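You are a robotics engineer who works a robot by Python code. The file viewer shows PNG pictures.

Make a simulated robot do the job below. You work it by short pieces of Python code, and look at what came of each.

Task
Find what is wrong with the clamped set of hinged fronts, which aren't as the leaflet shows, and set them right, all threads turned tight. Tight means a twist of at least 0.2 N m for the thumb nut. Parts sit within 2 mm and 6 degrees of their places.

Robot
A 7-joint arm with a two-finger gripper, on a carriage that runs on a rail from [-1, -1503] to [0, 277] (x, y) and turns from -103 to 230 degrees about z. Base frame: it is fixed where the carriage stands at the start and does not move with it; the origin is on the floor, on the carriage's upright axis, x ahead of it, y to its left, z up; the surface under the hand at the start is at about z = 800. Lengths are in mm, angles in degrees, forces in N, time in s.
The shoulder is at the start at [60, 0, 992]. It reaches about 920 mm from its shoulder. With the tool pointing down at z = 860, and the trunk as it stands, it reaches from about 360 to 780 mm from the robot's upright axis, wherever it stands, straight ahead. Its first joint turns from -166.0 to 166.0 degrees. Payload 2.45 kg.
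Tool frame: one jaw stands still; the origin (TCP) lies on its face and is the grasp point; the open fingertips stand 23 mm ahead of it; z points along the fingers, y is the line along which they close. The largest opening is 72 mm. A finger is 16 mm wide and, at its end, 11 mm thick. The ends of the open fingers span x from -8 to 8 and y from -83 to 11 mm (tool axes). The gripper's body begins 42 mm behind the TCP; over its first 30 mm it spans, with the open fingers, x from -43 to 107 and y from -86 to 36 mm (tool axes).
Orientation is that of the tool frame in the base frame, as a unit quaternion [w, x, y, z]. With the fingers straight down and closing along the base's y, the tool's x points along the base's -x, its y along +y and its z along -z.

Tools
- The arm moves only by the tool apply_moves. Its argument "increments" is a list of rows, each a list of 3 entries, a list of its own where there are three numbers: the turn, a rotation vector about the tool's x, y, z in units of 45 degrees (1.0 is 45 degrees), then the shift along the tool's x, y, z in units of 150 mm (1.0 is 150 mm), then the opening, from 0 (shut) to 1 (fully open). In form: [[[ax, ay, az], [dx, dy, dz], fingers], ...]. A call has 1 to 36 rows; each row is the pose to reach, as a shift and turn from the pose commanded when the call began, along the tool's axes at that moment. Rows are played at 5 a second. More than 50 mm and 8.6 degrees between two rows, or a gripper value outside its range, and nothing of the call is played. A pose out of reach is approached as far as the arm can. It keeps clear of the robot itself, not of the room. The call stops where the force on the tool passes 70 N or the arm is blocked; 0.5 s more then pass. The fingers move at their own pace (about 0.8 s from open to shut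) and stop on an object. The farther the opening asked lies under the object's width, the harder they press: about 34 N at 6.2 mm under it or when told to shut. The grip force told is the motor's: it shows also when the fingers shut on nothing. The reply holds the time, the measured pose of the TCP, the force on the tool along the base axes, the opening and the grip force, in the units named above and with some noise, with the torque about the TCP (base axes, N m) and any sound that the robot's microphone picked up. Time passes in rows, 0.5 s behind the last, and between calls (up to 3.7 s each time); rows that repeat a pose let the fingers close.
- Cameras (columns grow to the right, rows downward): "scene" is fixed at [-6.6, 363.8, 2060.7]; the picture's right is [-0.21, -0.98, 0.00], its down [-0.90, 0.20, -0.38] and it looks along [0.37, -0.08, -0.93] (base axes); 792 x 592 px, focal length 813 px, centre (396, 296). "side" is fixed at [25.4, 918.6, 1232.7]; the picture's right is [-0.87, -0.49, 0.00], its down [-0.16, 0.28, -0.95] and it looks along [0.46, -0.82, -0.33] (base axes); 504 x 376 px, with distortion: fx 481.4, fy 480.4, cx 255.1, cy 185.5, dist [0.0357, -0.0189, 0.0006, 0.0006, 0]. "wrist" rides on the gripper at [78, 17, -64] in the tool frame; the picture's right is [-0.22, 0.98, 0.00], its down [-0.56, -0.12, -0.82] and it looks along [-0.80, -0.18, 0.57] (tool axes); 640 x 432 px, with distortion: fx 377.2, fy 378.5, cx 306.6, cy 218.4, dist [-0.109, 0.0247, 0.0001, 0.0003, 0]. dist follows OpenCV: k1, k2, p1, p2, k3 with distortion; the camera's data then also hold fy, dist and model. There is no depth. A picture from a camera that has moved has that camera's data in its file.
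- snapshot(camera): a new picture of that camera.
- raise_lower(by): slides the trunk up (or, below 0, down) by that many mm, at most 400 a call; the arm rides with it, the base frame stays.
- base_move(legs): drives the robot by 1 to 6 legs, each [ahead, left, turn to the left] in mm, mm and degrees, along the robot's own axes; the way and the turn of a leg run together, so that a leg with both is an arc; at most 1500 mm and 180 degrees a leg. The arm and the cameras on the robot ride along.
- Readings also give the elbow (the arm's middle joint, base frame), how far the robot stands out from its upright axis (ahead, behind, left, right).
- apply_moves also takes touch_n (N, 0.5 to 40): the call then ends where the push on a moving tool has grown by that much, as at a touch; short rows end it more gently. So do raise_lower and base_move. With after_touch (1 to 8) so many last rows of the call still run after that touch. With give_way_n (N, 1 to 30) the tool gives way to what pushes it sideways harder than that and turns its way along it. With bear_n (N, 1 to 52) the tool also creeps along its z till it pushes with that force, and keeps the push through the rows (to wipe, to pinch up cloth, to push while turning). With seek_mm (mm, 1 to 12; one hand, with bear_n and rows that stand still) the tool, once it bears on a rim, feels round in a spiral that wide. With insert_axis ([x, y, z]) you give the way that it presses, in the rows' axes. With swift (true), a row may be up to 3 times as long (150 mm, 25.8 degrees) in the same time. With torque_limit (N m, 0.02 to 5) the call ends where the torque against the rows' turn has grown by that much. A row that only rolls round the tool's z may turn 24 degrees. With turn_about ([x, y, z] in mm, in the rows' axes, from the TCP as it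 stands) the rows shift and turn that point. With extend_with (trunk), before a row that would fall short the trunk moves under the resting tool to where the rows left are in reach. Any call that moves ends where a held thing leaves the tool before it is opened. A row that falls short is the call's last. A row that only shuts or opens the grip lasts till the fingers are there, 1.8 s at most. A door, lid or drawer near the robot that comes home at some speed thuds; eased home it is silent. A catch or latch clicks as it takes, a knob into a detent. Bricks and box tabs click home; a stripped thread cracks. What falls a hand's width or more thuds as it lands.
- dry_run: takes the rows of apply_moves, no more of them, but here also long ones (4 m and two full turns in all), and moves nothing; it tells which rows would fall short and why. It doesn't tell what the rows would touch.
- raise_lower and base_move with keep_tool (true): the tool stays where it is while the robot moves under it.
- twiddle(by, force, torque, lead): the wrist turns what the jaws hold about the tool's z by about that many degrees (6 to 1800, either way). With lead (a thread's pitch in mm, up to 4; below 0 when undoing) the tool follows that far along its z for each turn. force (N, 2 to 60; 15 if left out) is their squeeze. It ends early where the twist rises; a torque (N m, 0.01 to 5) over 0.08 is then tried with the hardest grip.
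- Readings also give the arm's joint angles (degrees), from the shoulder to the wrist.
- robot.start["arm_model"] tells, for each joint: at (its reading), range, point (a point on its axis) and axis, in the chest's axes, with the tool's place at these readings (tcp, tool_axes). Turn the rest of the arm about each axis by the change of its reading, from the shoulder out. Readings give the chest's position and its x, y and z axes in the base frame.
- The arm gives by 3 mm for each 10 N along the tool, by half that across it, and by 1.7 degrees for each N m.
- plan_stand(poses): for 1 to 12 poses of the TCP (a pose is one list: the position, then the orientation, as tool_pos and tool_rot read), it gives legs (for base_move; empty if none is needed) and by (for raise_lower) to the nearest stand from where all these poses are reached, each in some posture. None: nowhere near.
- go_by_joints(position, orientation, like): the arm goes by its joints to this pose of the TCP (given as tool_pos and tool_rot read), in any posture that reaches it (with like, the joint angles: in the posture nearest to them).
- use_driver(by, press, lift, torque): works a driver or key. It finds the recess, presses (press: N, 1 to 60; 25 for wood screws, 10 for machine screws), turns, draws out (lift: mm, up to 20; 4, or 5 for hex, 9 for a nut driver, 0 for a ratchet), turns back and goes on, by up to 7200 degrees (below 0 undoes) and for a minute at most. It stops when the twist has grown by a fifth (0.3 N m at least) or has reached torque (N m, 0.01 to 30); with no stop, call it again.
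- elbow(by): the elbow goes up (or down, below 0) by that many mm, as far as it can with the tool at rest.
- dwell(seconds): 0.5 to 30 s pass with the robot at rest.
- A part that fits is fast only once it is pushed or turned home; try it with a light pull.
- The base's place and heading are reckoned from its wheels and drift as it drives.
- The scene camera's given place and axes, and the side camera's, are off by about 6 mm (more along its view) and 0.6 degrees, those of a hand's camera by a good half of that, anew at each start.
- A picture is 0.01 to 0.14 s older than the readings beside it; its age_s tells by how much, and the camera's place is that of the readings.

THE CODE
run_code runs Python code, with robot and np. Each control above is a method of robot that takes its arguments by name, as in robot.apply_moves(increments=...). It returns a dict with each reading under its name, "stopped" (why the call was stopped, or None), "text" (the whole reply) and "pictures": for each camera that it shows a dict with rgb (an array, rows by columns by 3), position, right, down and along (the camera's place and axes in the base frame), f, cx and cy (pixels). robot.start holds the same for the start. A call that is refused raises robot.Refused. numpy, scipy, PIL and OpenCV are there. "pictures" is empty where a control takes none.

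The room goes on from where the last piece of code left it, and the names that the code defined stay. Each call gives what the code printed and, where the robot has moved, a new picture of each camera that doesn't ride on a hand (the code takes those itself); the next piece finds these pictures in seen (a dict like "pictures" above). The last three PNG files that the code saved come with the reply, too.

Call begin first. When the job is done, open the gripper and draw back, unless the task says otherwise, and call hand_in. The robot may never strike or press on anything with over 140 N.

Request:
begin()

```text
The code runs in /workdir/runs/start0.
time_s: 0.0
tool_pos: [356.1, 217.2, 1122.4]
tool_rot: [0.0, 0.001, 1.0, 0.0]
contact_force: [-0.6, 0.0, 0.0]
wrist_torque: [0.0, 0.02, 0.0]
finger_gap: 71.9
gripper_force: 0.0
joint angles: [-25.2, 2.1, 11.4, 111.0, -22.9, 79.1, 14.4]
elbow: [104.1, 29.4, 1397.7]
trunk travel left (down, up): [-475.0, 115.0]
robot x, y, heading: [-2.2, 0.5, -0.2]
stands out: [409.0, 228.0, 487.0, 1713.0]
chest position: [-1.2, -0.1, 992.2]
chest axes: [[1.0, 0.0, 0.0], [0.0, 1.0, 0.0], [0.0, 0.0, 1.0]]
at 0 s; pictures: scene, side
```

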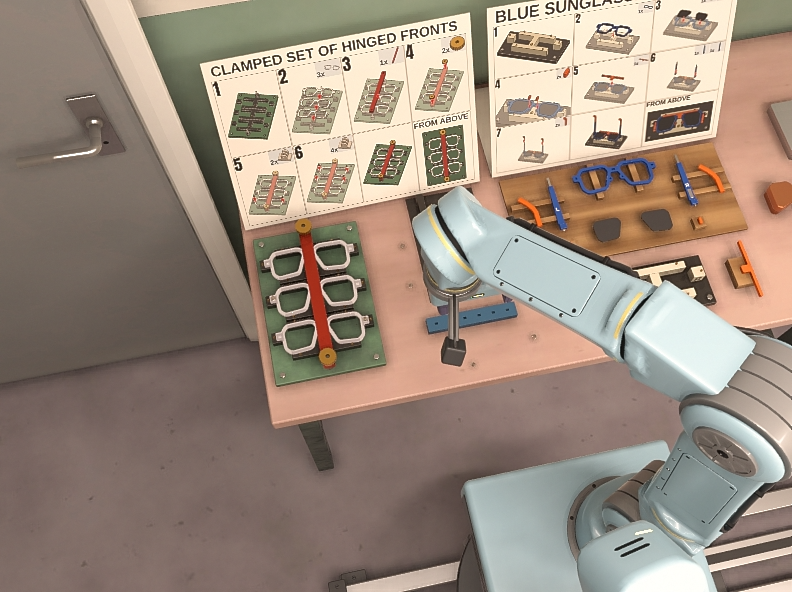

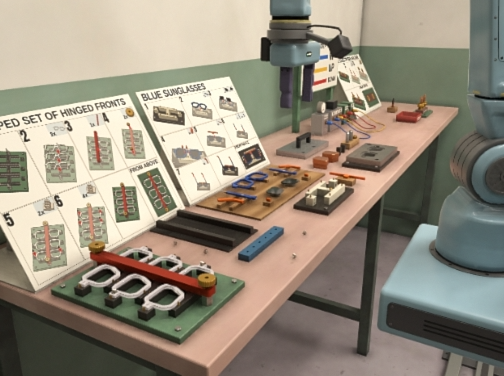

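```python
from PIL import Image
import cv2
print(robot.start.keys())
print(robot.start['arm_model'])
p=robot.start['pictures']
for k in p: print(k,{a:b for a,b in p[k].items() if a!='rgb'})
im=Image.fromarray(p['scene']['rgb'])
im.crop((190,0,500,240)).resize((1240,960),Image.LANCZOS).save('a.png')
im.crop((230,190,540,400)).resize((1240,840),Image.LANCZOS).save('b.png')
r=robot.snapshot(camera='wrist')
print(r['text'])
w=r['pictures']['wrist']
print({a:b for a,b in w.items() if a!='rgb'})
Image.fromarray(w['rgb']).save('c.png')
```

```text
dict_keys(['stopped', 'text', 'time_s', 'tool_pos', 'tool_rot', 'contact_force', 'wrist_torque', 'finger_gap', 'gripper_force', 'joint angles', 'elbow', 'trunk travel left (down, up)', 'robot x, y, heading', 'stands out', 'chest position', 'chest axes', 'pictures', 'arm_model'])
{'at': [-25.2, 2.12, 11.39, 111.01, -22.91, 79.06, 14.41], 'range': [[-164.0, 164.0], [-84.0, 118.0], [-147.0, 147.0], [2.0, 147.0], [-164.0, 164.0], [-164.0, 164.0], [-172.0, 172.0]], 'point': [[60.0, 0.0, -168.4], [60.0, 0.0, 0.0], [64.1, 1.9, 121.7], [104.3, 29.2, 404.2], [192.9, 95.1, 398.7], [355.3, 216.4, 312.3], [355.4, 216.4, 242.3]], 'axis': [[0.0, 0.0, -1.0], [-0.4258, 0.9048, 0.0], [0.0335, 0.0158, 0.9993], [-0.596, 0.8029, 0.0073], [0.7369, 0.5506, -0.3922], [-0.2144, 0.8388, -0.5005], [0.0005, -0.0002, -1.0]], 'slides': [False, False, False, False, False, False, False], 'tcp': [355.4, 216.4, 130.7], 'tool_axes': [[-1.0, 0.001, -0.0005], [0.001, 1.0, -0.0002], [0.0005, -0.0002, -1.0]]}
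scene {'position': array([  -6.6,  363.8, 2060.7]), 'right': array([-0.2142, -0.9768,  0.    ]), 'down': array([-0.9049,  0.1985, -0.3764]), 'along': array([ 0.3677, -0.0806, -0.9264]), 'f': 813.3, 'cx': 396.0, 'cy': 296.0, 'age_s': 0.101}
wrist {'position': array([ 276.1,  234.3, 1186.8]), 'right': array([ 2.181e-01,  9.759e-01, -4.000e-04]), 'down': array([ 0.5594, -0.1248,  0.8194]), 'along': array([ 0.7997, -0.179 , -0.5732]), 'f': 377.2, 'cx': 306.6, 'cy': 218.4, 'fy': 378.5, 'dist': array([-1.09e-01,  2.47e-02,  1.00e-04,  3.00e-04,  0.00e+00]), 'model': 'radial', 'age_s': 0.114}
side {'position': array([  25.4,  918.6, 1232.7]), 'right': array([-0.8723, -0.489 ,  0.    ]), 'down': array([-0.1597,  0.2848, -0.9452]), 'along': array([ 0.4622, -0.8244, -0.3266]), 'f': 481.4, 'cx': 255.1, 'cy': 185.5, 'fy': 480.4, 'dist': array([ 0.0357, -0.0189,  0.0006,  0.0006,  0.    ]), 'model': 'radial', 'age_s': 0.101}
taken
{'position': array([ 276.1,  234.3, 1186.8]), 'right': array([ 2.181e-01,  9.759e-01, -4.000e-04]), 'down': array([ 0.5594, -0.1248,  0.8194]), 'along': array([ 0.7997, -0.179 , -0.5732]), 'f': 377.2, 'cx': 306.6, 'cy': 218.4, 'fy': 378.5, 'dist': array([-1.09e-01,  2.47e-02,  1.00e-04,  3.00e-04,  0.00e+00]), 'model': 'radial', 'age_s': 0.114}
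at 0 s; pictures: a.png, b.png, c.png
```

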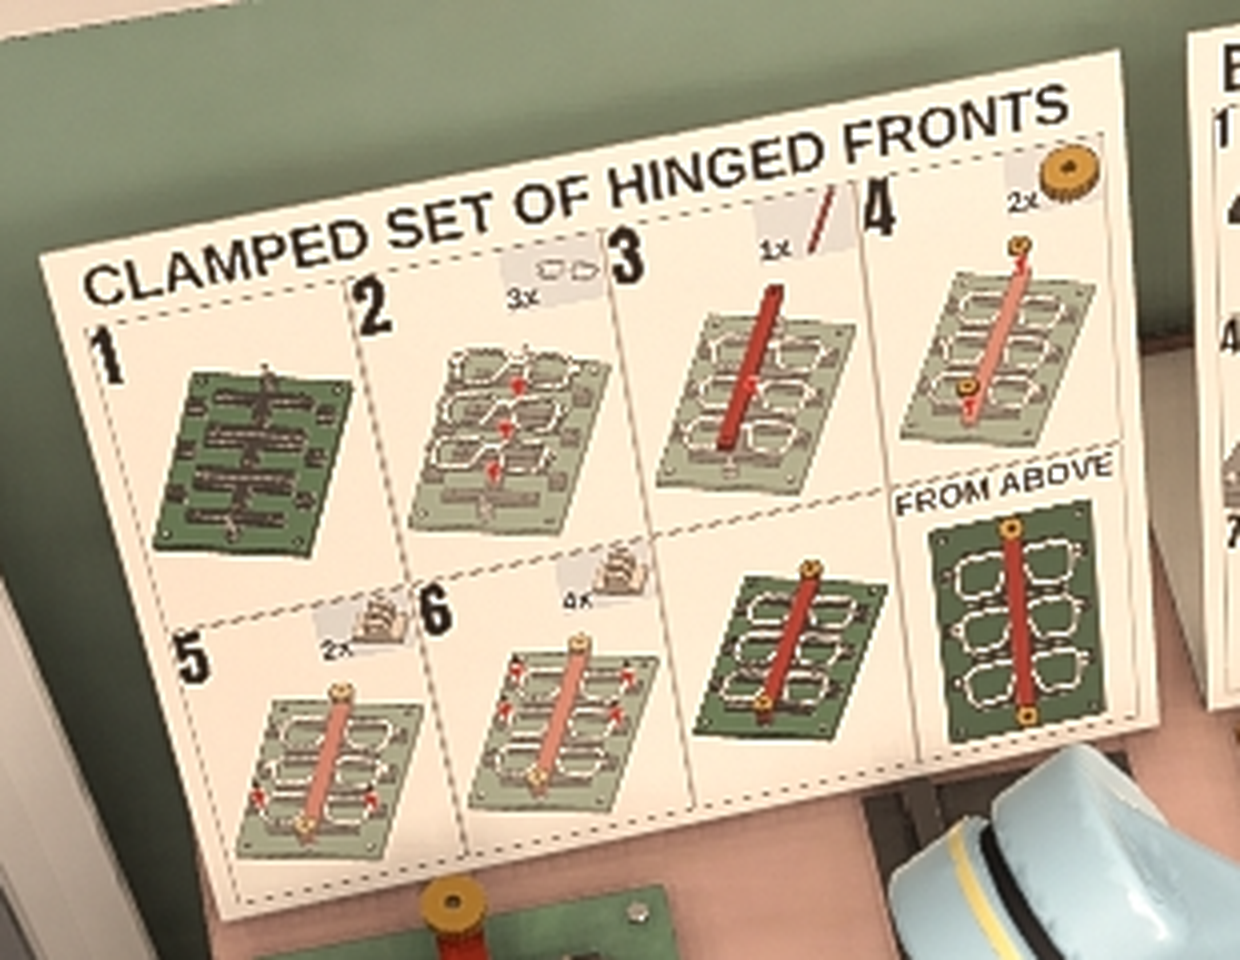

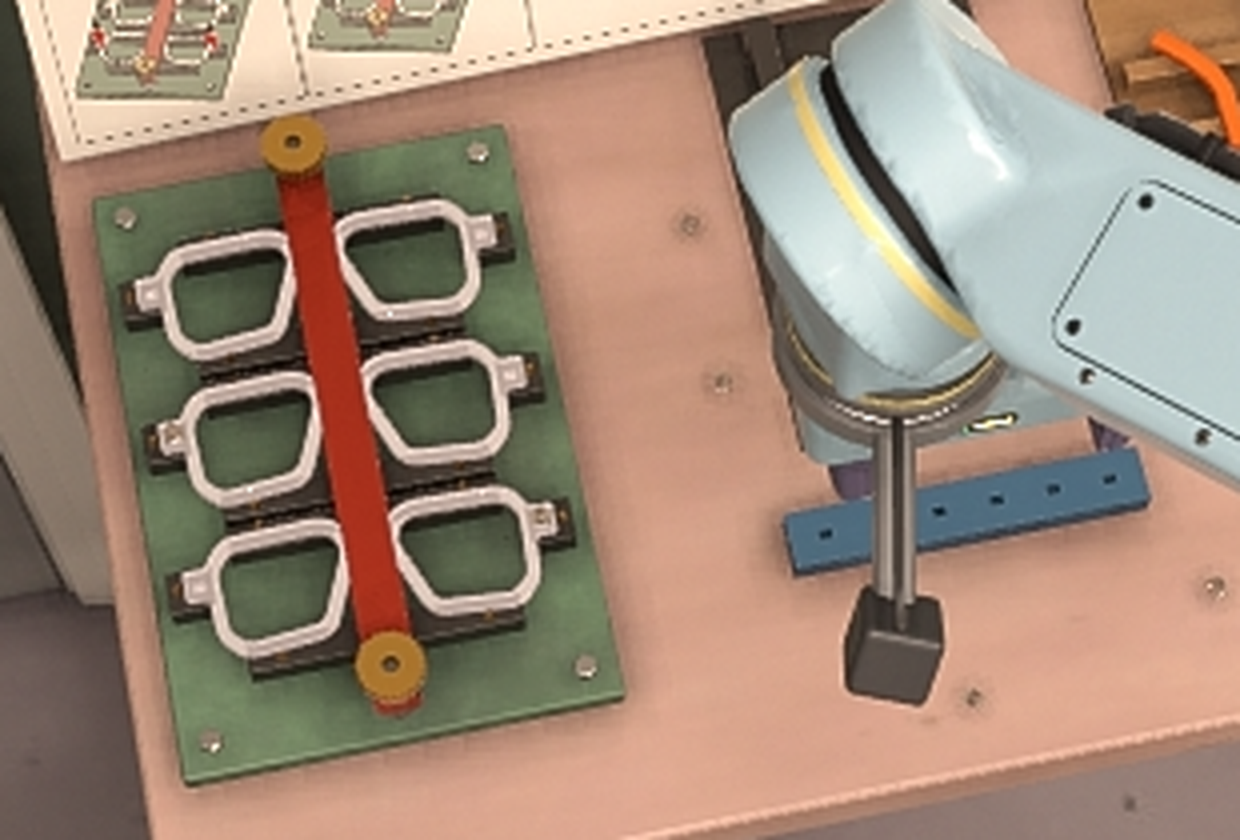

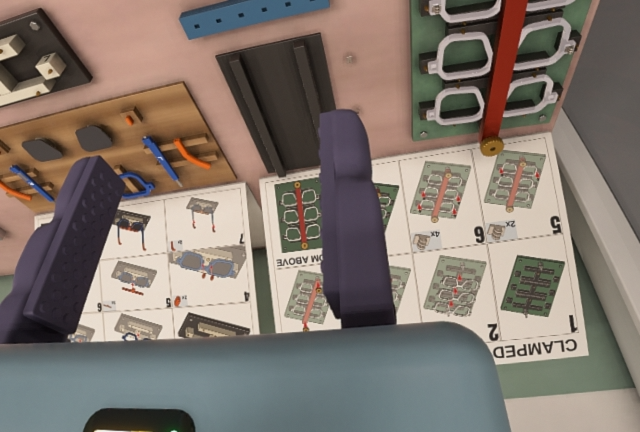

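```python
from scipy.spatial.transform import Rotation as Rot
np.set_printoptions(precision=2,suppress=True,linewidth=150)
def q2R(q): return Rot.from_quat([q[1],q[2],q[3],q[0]]).as_matrix()
def R2q(R):
    q=Rot.from_matrix(R).as_quat(); return [q[3],q[0],q[1],q[2]]
def Kd(c):
    K=np.array([[c['f'],0,c['cx']],[0,c.get('fy',c['f']),c['cy']],[0,0,1.]])
    return K,np.array(c.get('dist',np.zeros(5)),float)
def camR(c):
    M=np.array([c['right'],c['down'],c['along']],float).T
    u,s,vt=np.linalg.svd(M); return u@vt
def ray(c,u,v):
    K,d=Kd(c)
    n=cv2.undistortPoints(np.array([[[u,v]]],float),K,d)[0,0]
    r=camR(c)@np.array([n[0],n[1],1.]); return r/np.linalg.norm(r)
def onz(c,u,v,z):
    r=ray(c,u,v); o=np.array(c['position']); return o+r*(z-o[2])/r[2]
def proj(c,P):
    K,d=Kd(c); P=np.atleast_2d(np.array(P,float))
    X=(P-c['position'])@camR(c)
    return cv2.projectPoints(X,np.zeros(3),np.zeros(3),K,d)[0][:,0]
def tri(obs):
    A=np.zeros((3,3));b=np.zeros(3)
    for c,u,v in obs:
        r=ray(c,u,v);M=np.eye(3)-np.outer(r,r);A+=M;b+=M@c['position']
    P=np.linalg.solve(A,b)
    return P,[np.round(proj(c,P)[0]-[u,v],1) for c,u,v in obs]
S0=robot.start['pictures']['scene']
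for n,(u,v,z) in dict(nutfar=(303.5,226,845),nutnear=(327.5,356,845),h1=(402.5,246,802),h2=(410,286,802),h3=(473,364,802),h4=(534,337,802),c1=(254,240,808),c2=(356,221,808),c3=(386,364,808),c4=(277,385,808),blue=(437,323,815),leafL=(246,230,800),leafR=(480,182,800)).items():
    print(n,onz(S0,u,v,z))
print(robot.start['text'])
```

```text
nutfar [632.42 382.02 845.  ]
nutnear [399.79 384.56 845.  ]
h1 [580.9  223.59 802.  ]
h2 [505.63 227.43 802.  ]
h3 [350.48 158.16 802.  ]
h4 [373.81  49.13 802.  ]
c1 [643.6  469.89 808.  ]
c2 [641.97 292.33 808.  ]
c3 [378.75 295.78 808.  ]
c4 [381.8  472.58 808.  ]
blue [427.04 200.26 815.  ]
leafL [669.76 481.2  800.  ]
leafR [675.08  61.76 800.  ]
time_s: 0.0
tool_pos: [356.1, 217.2, 1122.4]
tool_rot: [0.0, 0.001, 1.0, 0.0]
contact_force: [-0.6, 0.0, 0.0]
wrist_torque: [0.0, 0.02, 0.0]
finger_gap: 71.9
gripper_force: 0.0
joint angles: [-25.2, 2.1, 11.4, 111.0, -22.9, 79.1, 14.4]
elbow: [104.1, 29.4, 1397.7]
trunk travel left (down, up): [-475.0, 115.0]
robot x, y, heading: [-2.2, 0.5, -0.2]
stands out: [409.0, 228.0, 487.0, 1713.0]
chest position: [-1.2, -0.1, 992.2]
chest axes: [[1.0, 0.0, 0.0], [0.0, 1.0, 0.0], [0.0, 0.0, 1.0]]
at 0 s; pictures: none, as the robot has not moved
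```

```python
ST={'r':robot.start,'g':1.0}
def upd(r):
    if 'tool_pos' in r: ST['r']=r
    return r
def pose():
    r=ST['r']; return np.array(r['tool_pos'],float),q2R(r['tool_rot'])
def brief(r):
    print('t',r.get('time_s'),'pos',r.get('tool_pos'),'rot',r.get('tool_rot'),'F',r.get('contact_force'),'T',r.get('wrist_torque'),'gap',r.get('finger_gap'),'gf',r.get('gripper_force'),'stop',r.get('stopped'))
def mkrows(P,R,g,step=35,astep=7,p0=None,R0=None,hold=0):
    if p0 is None: p0,R0=pose()
    d=R0.T@(np.array(P,float)-p0); rv=np.degrees(Rot.from_matrix(R0.T@R).as_rotvec())
    n=int(max(1,np.ceil(np.linalg.norm(d)/step),np.ceil(np.linalg.norm(rv)/astep)))
    rows=[[list(map(float,rv*i/n/45)),list(map(float,d*i/n/150)),float(g)] for i in range(1,n+1)]
    return rows+[rows[-1]]*hold
def move(P,R=None,g=None,step=35,astep=7,hold=0,quiet=False,**kw):
    if R is None: R=pose()[1]
    if g is None: g=ST['g']
    ST['g']=g
    while True:
        rows=mkrows(P,R,g,step,astep,hold=hold)
        last=len(rows)<=36
        r=upd(robot.apply_moves(increments=rows[:36],**kw))
        if last or r['stopped']: break
    if not quiet: brief(r)
    return r
def dry(P,R):
    rows=mkrows(P,R,ST['g'],step=60,astep=15)
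    r=robot.dry_run(increments=rows); print(r['text']); return r
RD=np.array([[-1,0,0],[0,1,0],[0,0,-1.]])
def Rz(a): return Rot.from_euler('z',a,degrees=True).as_matrix()
def Ry(a): return Rot.from_euler('y',a,degrees=True).as_matrix()
def Rx(a): return Rot.from_euler('x',a,degrees=True).as_matrix()
PIC={}
def snap(name=None,cam='wrist',save=None,scale=2,rot=True):
    r=robot.snapshot(camera=cam); c=dict(r['pictures'][cam]); c['tool']=pose()
    if name: PIC[name]=c
    if save:
        im=Image.fromarray(c['rgb'])
        if scale!=1: im=im.resize((im.width*scale,im.height*scale),Image.LANCZOS)
        im.save(save)
    return c
def crop(c,box,s,fn,rot=False):
    im=Image.fromarray(c['rgb']).crop(box); im=im.resize((im.width*s,im.height*s),Image.BICUBIC)
    if rot: im=im.rotate(180)
    im.save(fn)
R1=Rz(10)@Ry(-25)@RD
dry([520,300,1060],R1)
r=move([520,300,1060],R1,g=0.0)
print(r['text'])
c=snap('leaf1'); crop(c,(0,0,640,432),2,'a.png',True)
```

```text
every row is in reach
t 1.7 pos [517.8, 298.9, 1059.6] rot [0.214, -0.085, 0.973, 0.021] F [1.7, -0.1, -0.2] T [0.0, 0.0, -0.02] gap 0.0 gf 26.9 stop None
time_s: 1.7
tool_pos: [517.8, 298.9, 1059.6]
tool_rot: [0.214, -0.085, 0.973, 0.021]
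contact_force: [1.7, -0.1, -0.2]
wrist_torque: [0.0, 0.0, -0.02]
finger_gap: 0.0
gripper_force: 26.9
joint angles: [-29.9, 21.0, 8.8, 99.8, -34.6, 45.4, 30.9]
elbow: [214.5, 95.2, 1357.6]
joints allow a turn about the tool's z of: [270.0, -220.0]
trunk travel left (down, up): [-475.0, 115.0]
robot x, y, heading: [-2.2, 0.5, -0.2]
stands out: [541.0, 228.0, 487.0, 1713.0]
chest position: [-1.3, -0.2, 992.2]
chest axes: [[1.0, 0.0, 0.0001], [0.0, 1.0, 0.0001], [-0.0001, -0.0001, 1.0]]
at 2 s; pictures: scene, side, a.png
```

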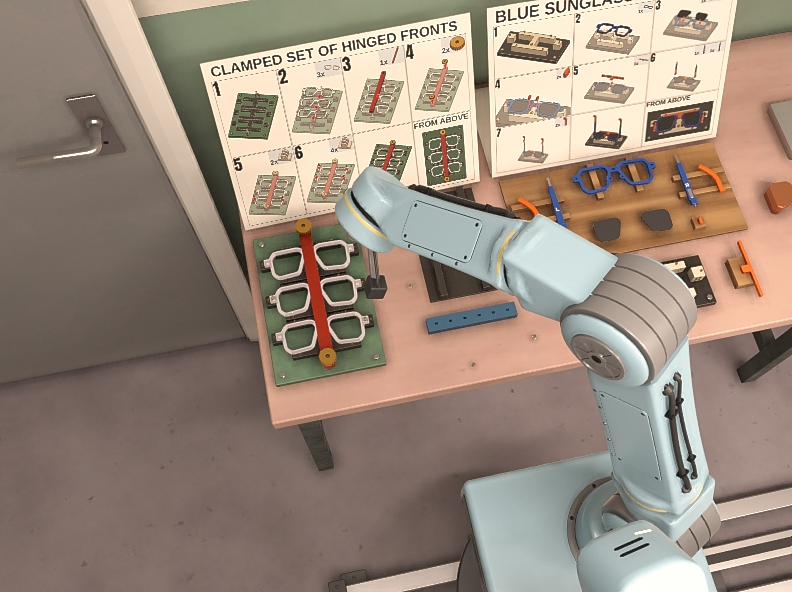

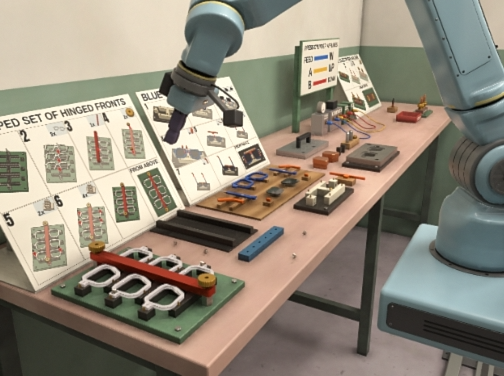

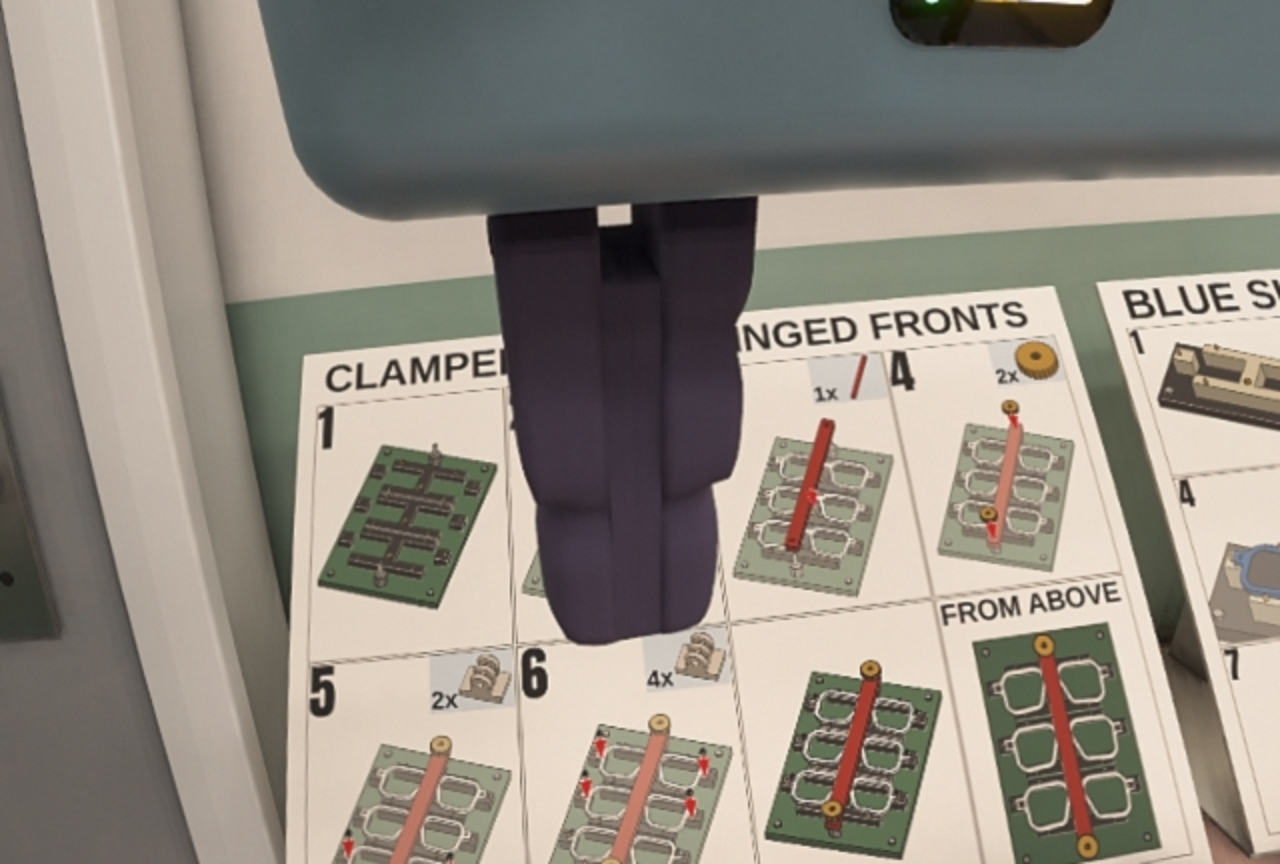

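```python
c=PIC['leaf1']
def unrot(u,v,s=2): return 640-u/s-0.5,432-v/s-0.5
print(tri([(S0,201,64),(c,*unrot(303,355))]))
print(tri([(S0,471,13),(c,*unrot(1054,287))]))
print(tri([(S0,442,131.5),(c,*unrot(1043,645))]))
print(tri([(S0,447,179),(c,*unrot(1087,846))]))
```

```text
(array([ 811.75,  482.46, 1069.72]), [array([-0.8,  0.7]), array([-1.5,  0.6])])
(array([ 826.29,   68.57, 1065.32]), [array([-3.6, -1.2]), array([-5.5, -0.4])])
(array([727.26, 128.39, 906.68]), [array([-2.4, -1. ]), array([-4.9, -1.4])])
(array([680.91, 127.4 , 831.06]), [array([-2.8, -1.8]), array([-6.7, -3.6])])
at 2 s; pictures: none, as the robot has not moved
```

```python
R2=Rz(12.6)@Ry(-8)@RD
r=move([620,330,980],R2)
r=move([635,325,940],R2,hold=2)
c=snap('leaf2'); crop(c,(0,0,640,432),2,'a.png',True)
r=move([635,190,940],R2,hold=2)
c=snap('leaf3'); crop(c,(0,0,640,432),2,'b.png',True)
```

```text
t 3.0 pos [620.2, 328.8, 979.8] rot [0.071, -0.112, 0.991, 0.008] F [-0.5, 0.0, 0.3] T [-0.02, -0.01, -0.02] gap 0.0 gf 26.7 stop None
t 3.8 pos [637.0, 326.1, 941.3] rot [0.071, -0.108, 0.992, 0.007] F [-0.5, -0.3, -0.1] T [0.01, 0.0, 0.0] gap 0.0 gf 27.3 stop None
t 5.1 pos [633.8, 189.0, 939.4] rot [0.071, -0.108, 0.992, 0.007] F [0.7, 0.1, 0.0] T [0.01, -0.03, 0.02] gap 0.0 gf 26.1 stop None
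at 5 s; pictures: scene, side, a.png, b.png
```

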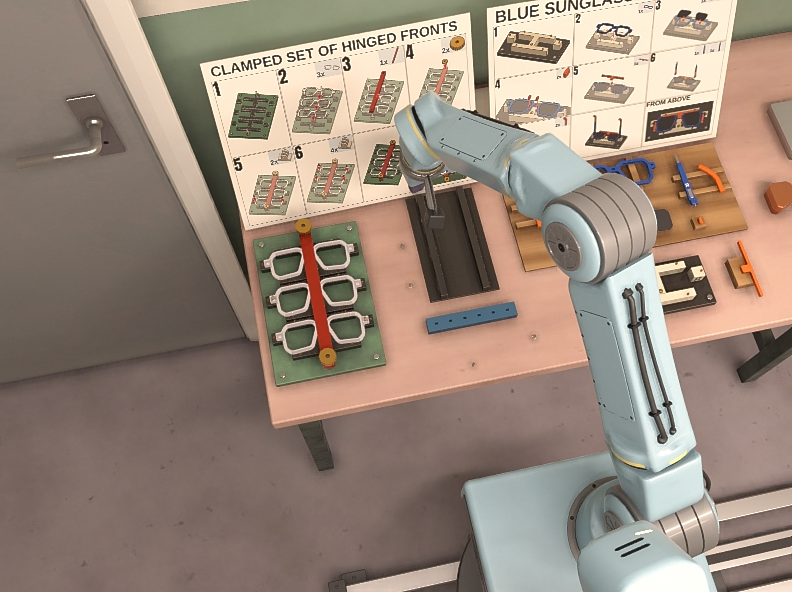

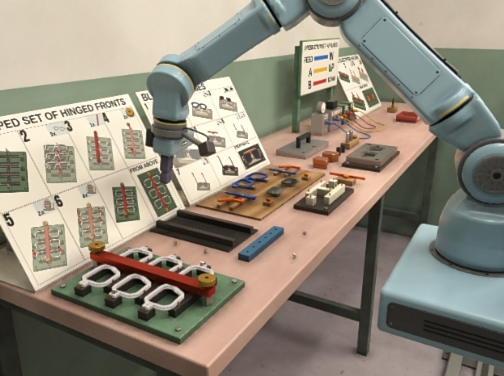

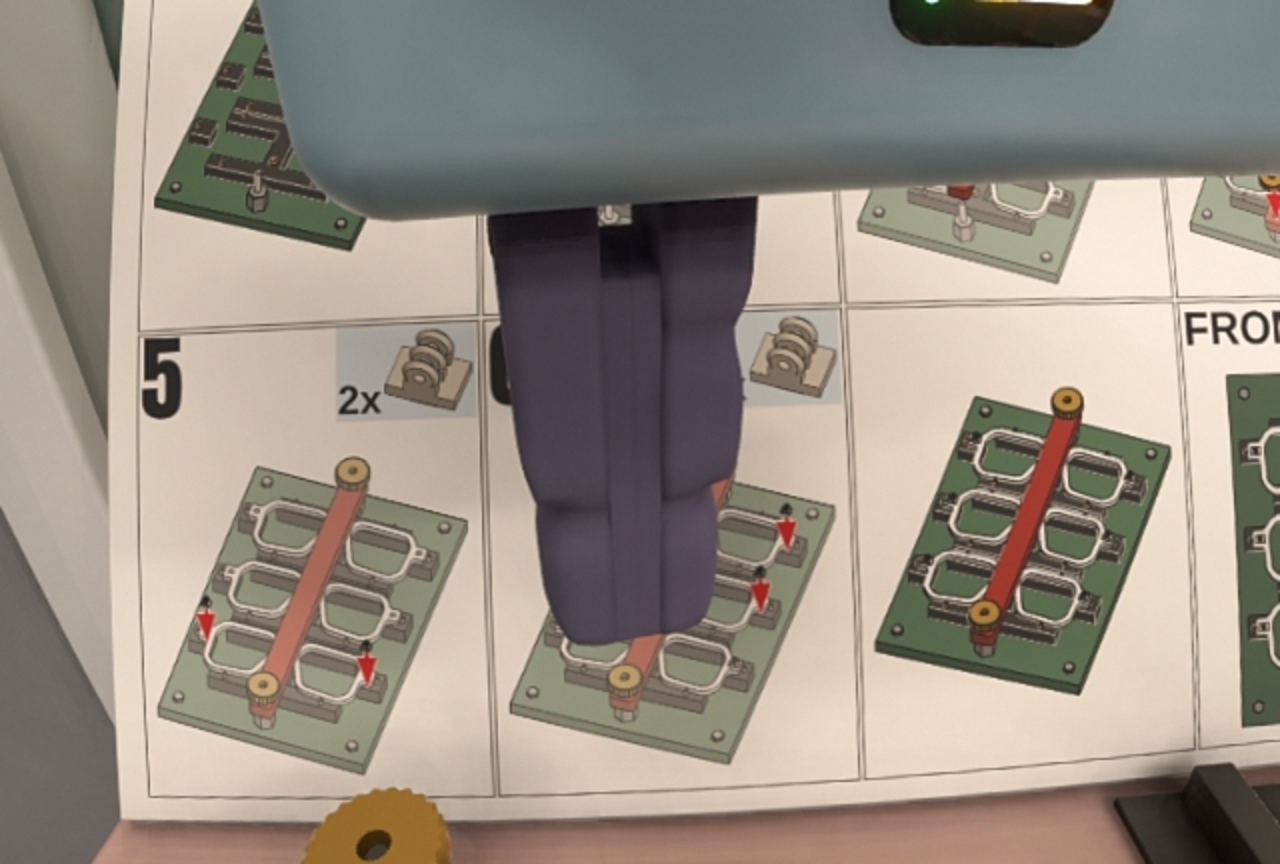

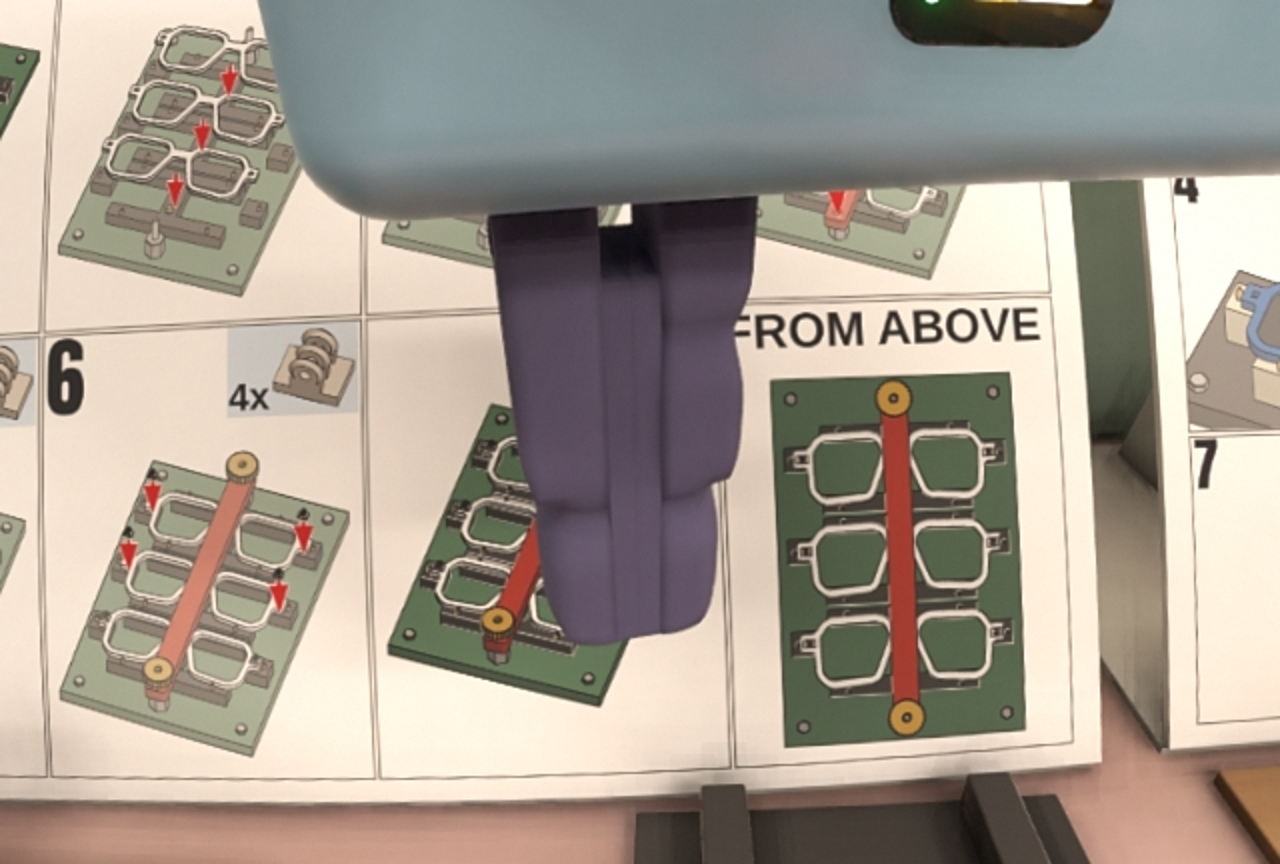

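```python
c=PIC['leaf3']
crop(c,(110,45,270,255),5,'a.png',True)
crop(PIC['leaf2'],(395,215,480,275),12,'b.png',True)
r=move([560,205,940],Rz(0)@RD,g=0)
r=move([540,215,880],Rz(0)@RD,hold=2)
c=snap('t1'); crop(c,(0,0,640,432),2,'c.png',True)
```

```text
t 6.2 pos [560.8, 205.4, 942.3] rot [-0.002, -0.003, 1.0, -0.001] F [-0.5, -0.7, -0.9] T [0.02, 0.01, -0.01] gap 0.0 gf 26.1 stop None
t 7.0 pos [539.6, 215.2, 878.9] rot [0.0, 0.001, 1.0, -0.001] F [-0.6, 0.1, -0.2] T [-0.03, 0.03, -0.03] gap 0.0 gf 26.9 stop None
at 7 s; pictures: scene, side, a.png, b.png, c.png
```

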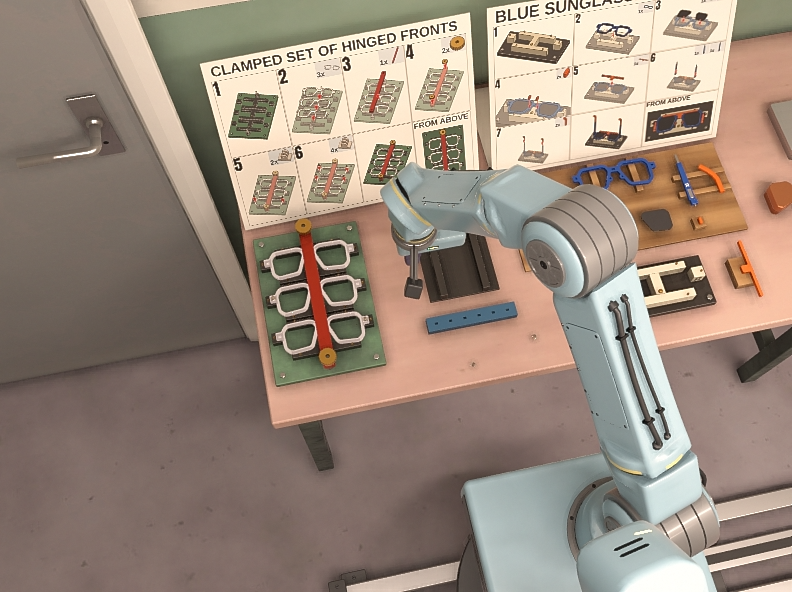

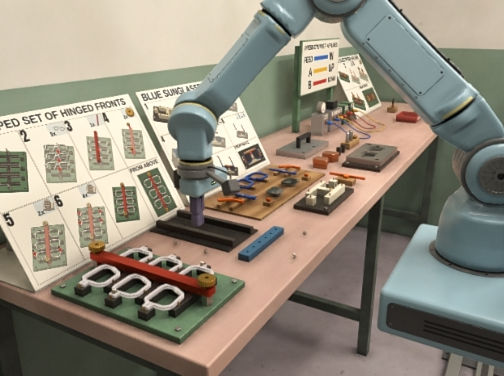

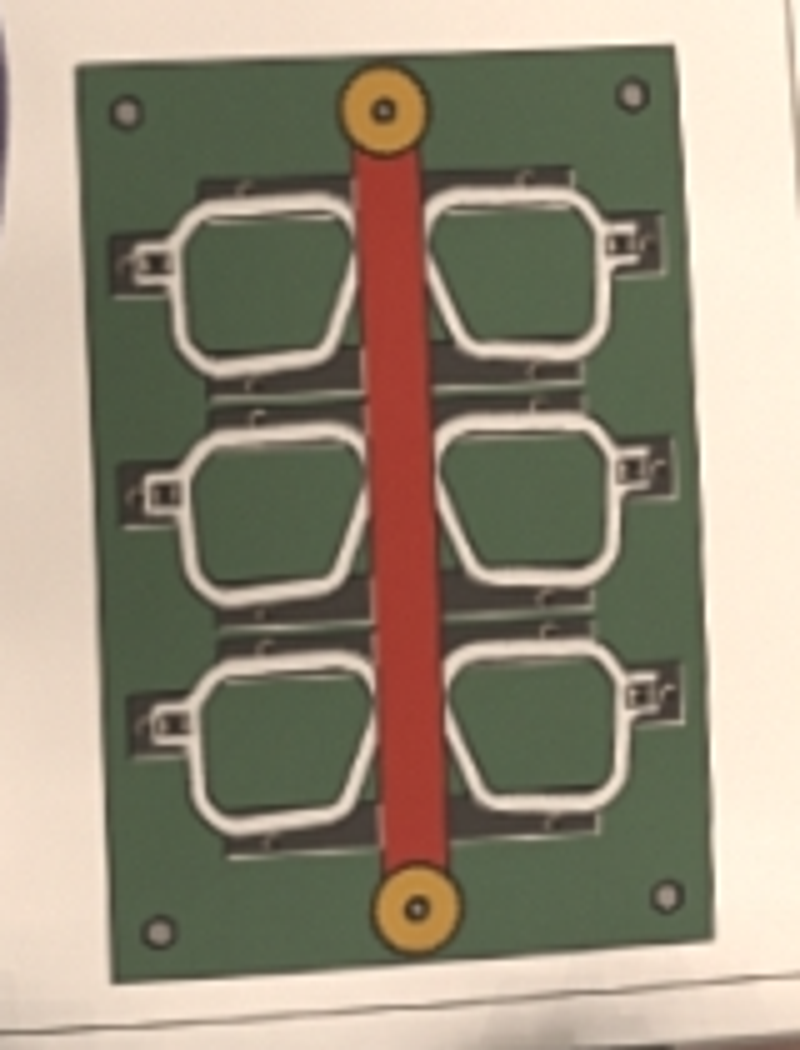

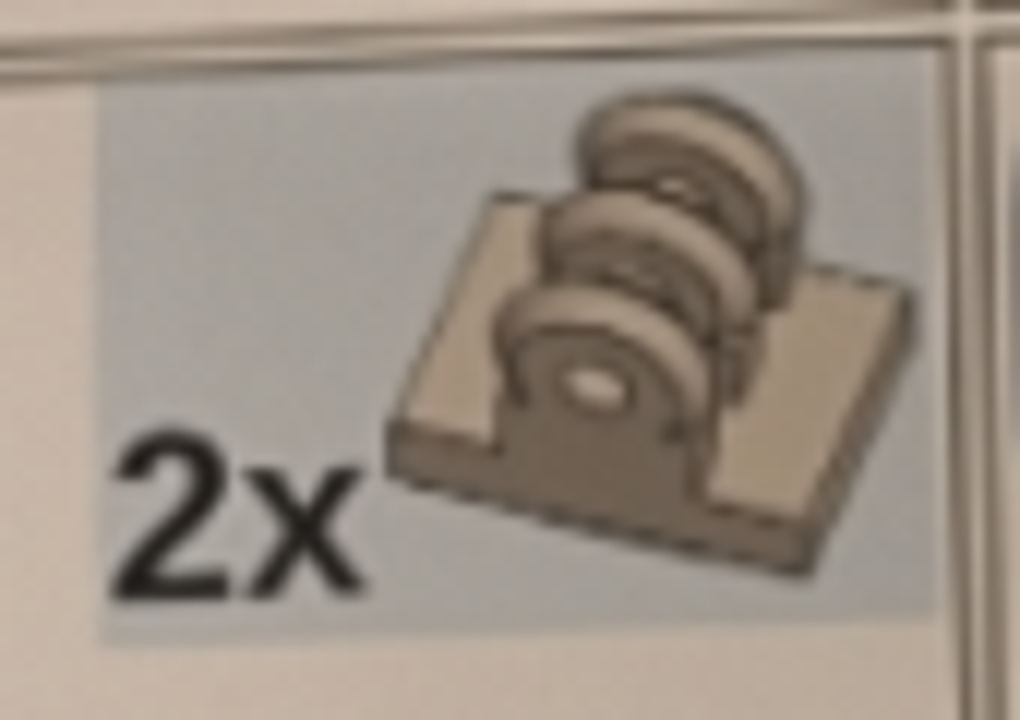

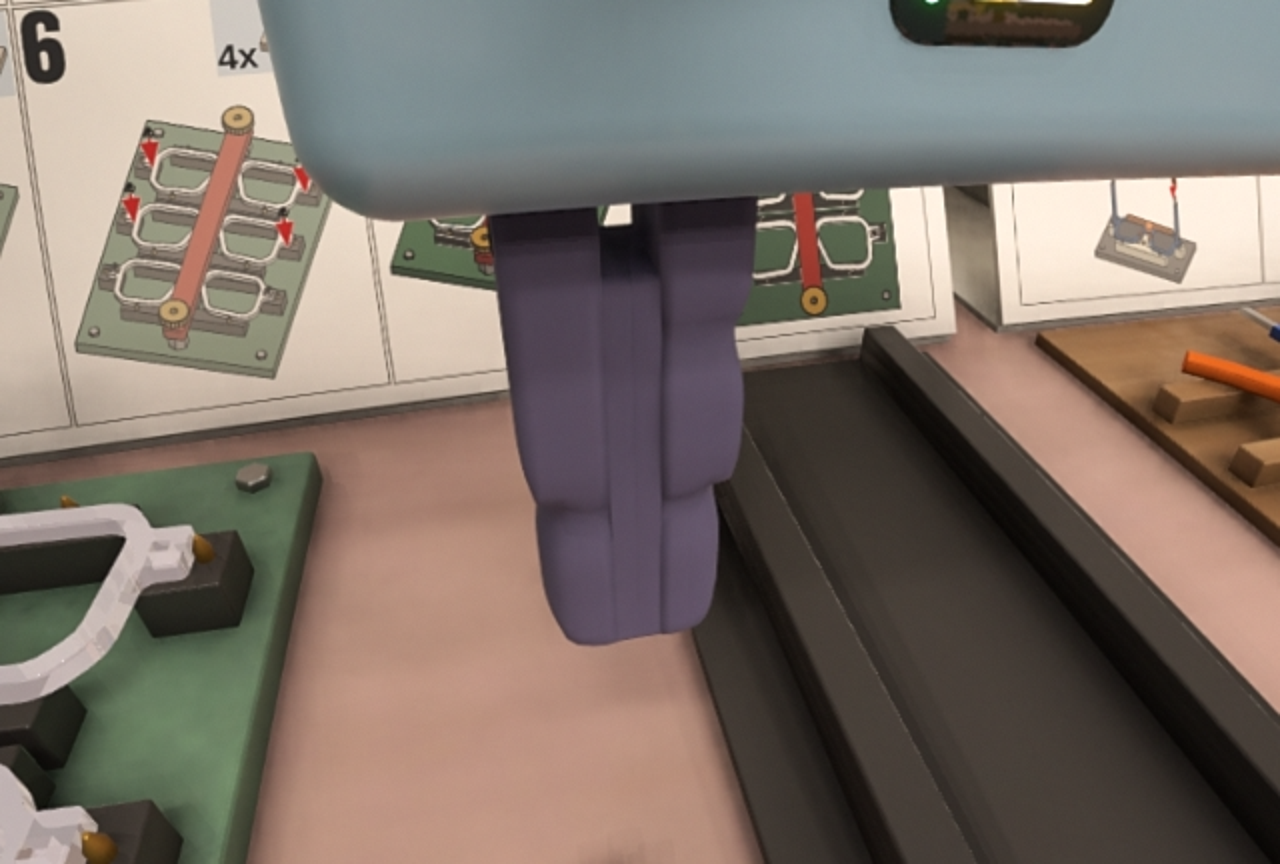

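```python
r=move([565,245,850],RD,hold=2)
c=snap('t2'); crop(c,(0,0,640,432),2,'a.png',True)
r=move([490,250,850],RD,hold=2)
c=snap('t3'); crop(c,(0,0,640,432),2,'b.png',True)
```

```text
t 8.0 pos [564.8, 244.3, 850.5] rot [0.0, 0.001, 1.0, -0.001] F [1.0, -0.2, -0.4] T [0.05, -0.01, 0.02] gap 0.0 gf 27.0 stop None
t 9.1 pos [491.5, 251.5, 850.4] rot [0.001, 0.001, 1.0, -0.001] F [0.1, 0.5, -0.2] T [0.01, 0.01, 0.03] gap 0.0 gf 27.5 stop None
at 9 s; pictures: scene, side, a.png, b.png
```

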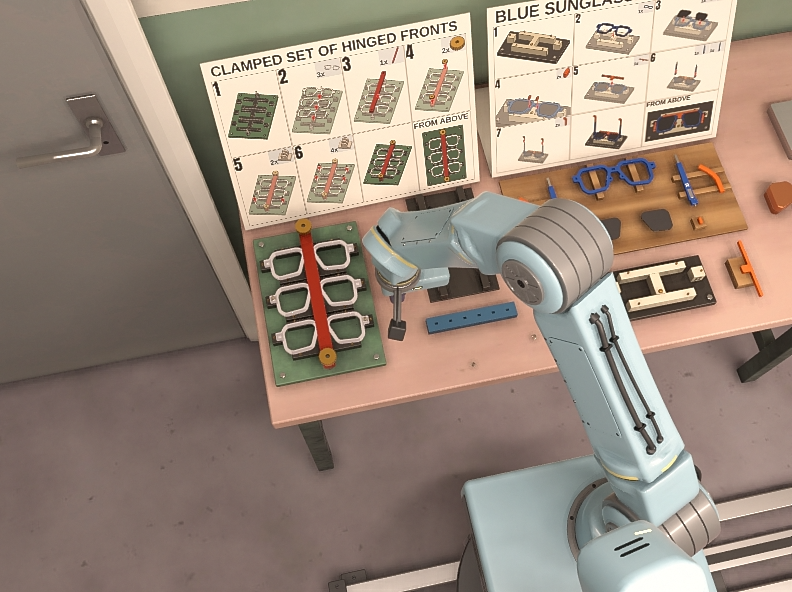

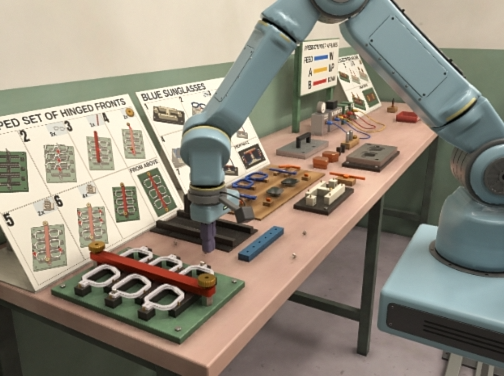

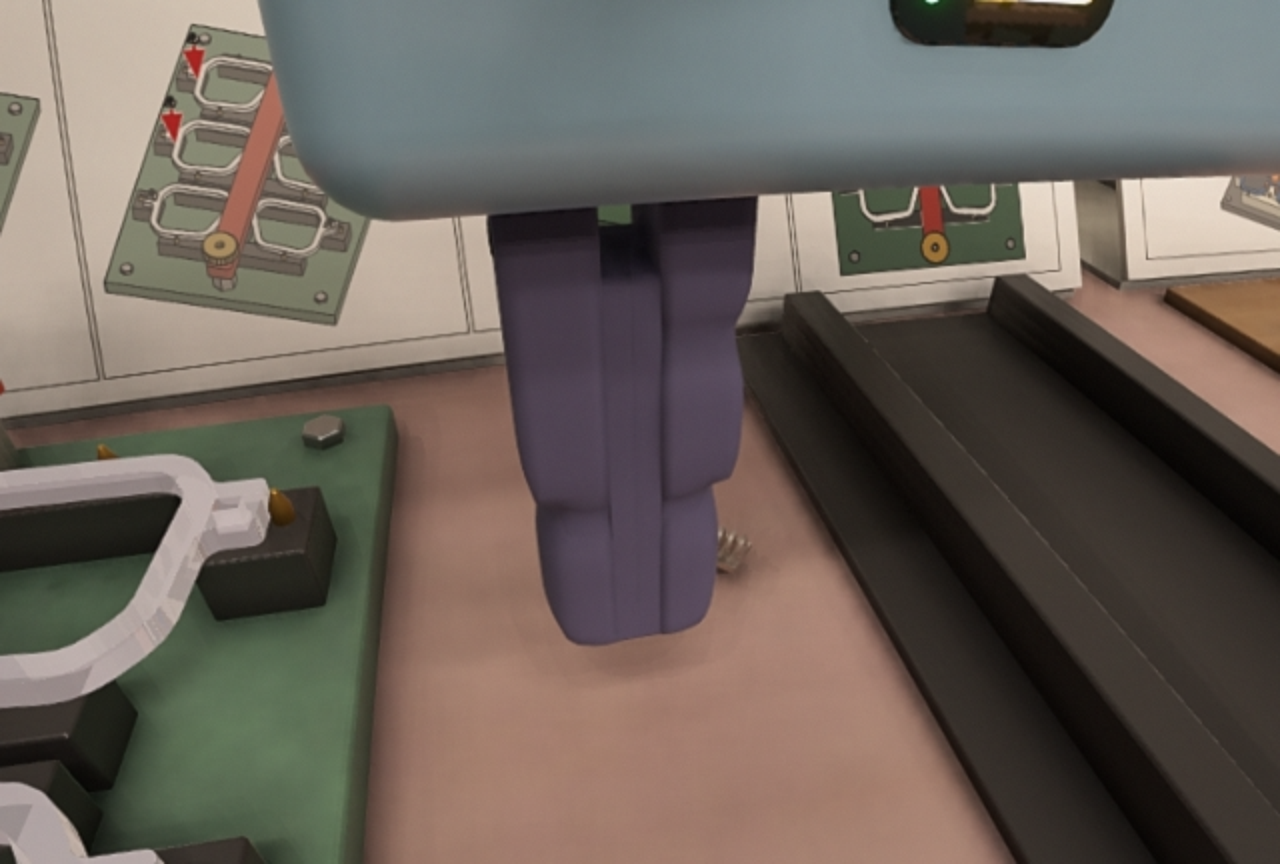

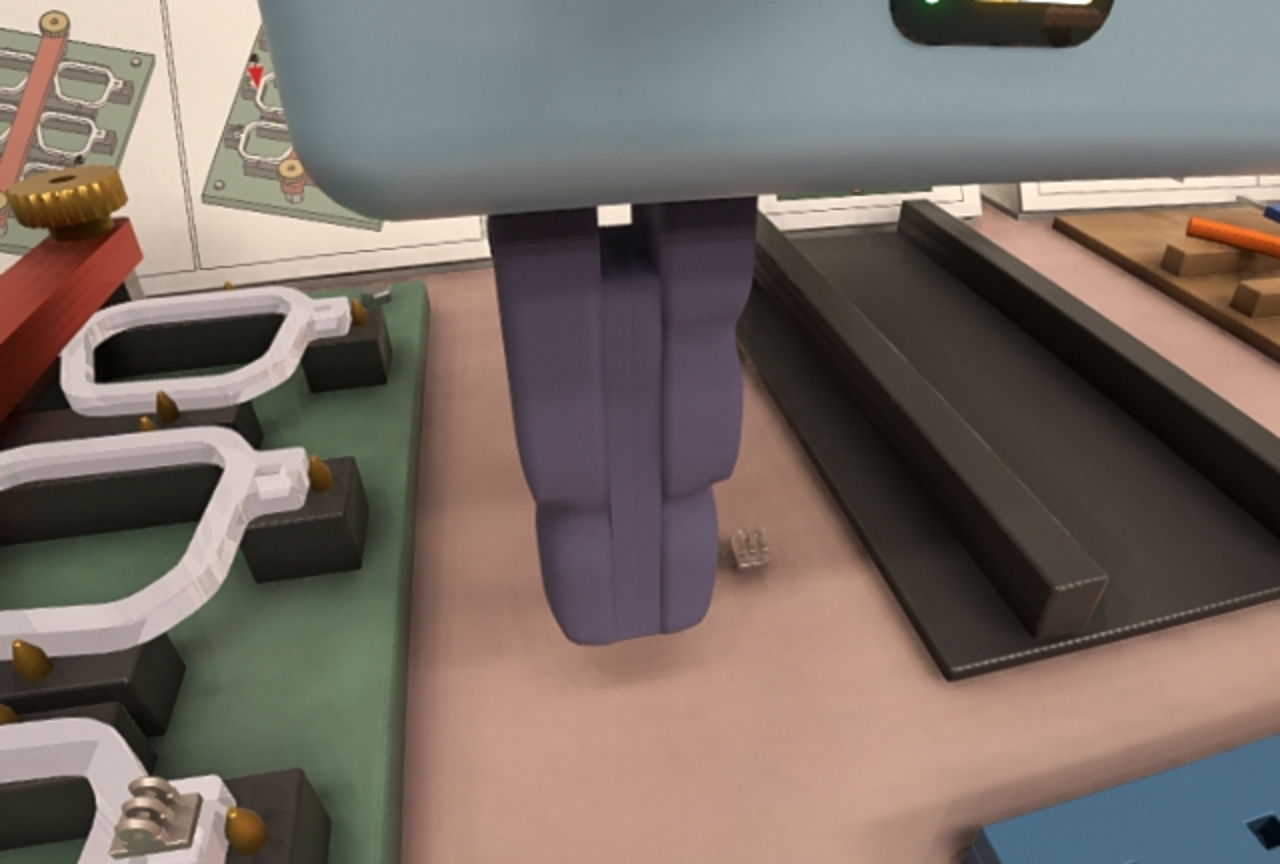

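```python
def cr(c,u,v,h=30,s=10,rot=True):
    u=int(round(u));v=int(round(v))
    im=Image.fromarray(c['rgb']).crop((u-h,v-h,u+h,v+h)).resize((2*h*s,2*h*s),Image.BICUBIC)
    return im.rotate(180) if rot else im
def mont(ims,fn,cols=2):
    w,h=ims[0].size; rows=(len(ims)+cols-1)//cols
    M=Image.new('RGB',(w*cols,h*rows))
    for i,im in enumerate(ims): M.paste(im,((i%cols)*w,(i//cols)*h))
    M.save(fn)
mont([cr(PIC['t3'],*unrot(160,810)),cr(PIC['t3'],*unrot(750,550)),cr(PIC['t3'],*unrot(280,482)),cr(PIC['t2'],*unrot(235,520))],'a.png')
```

```text
at 9 s; pictures: a.png
```

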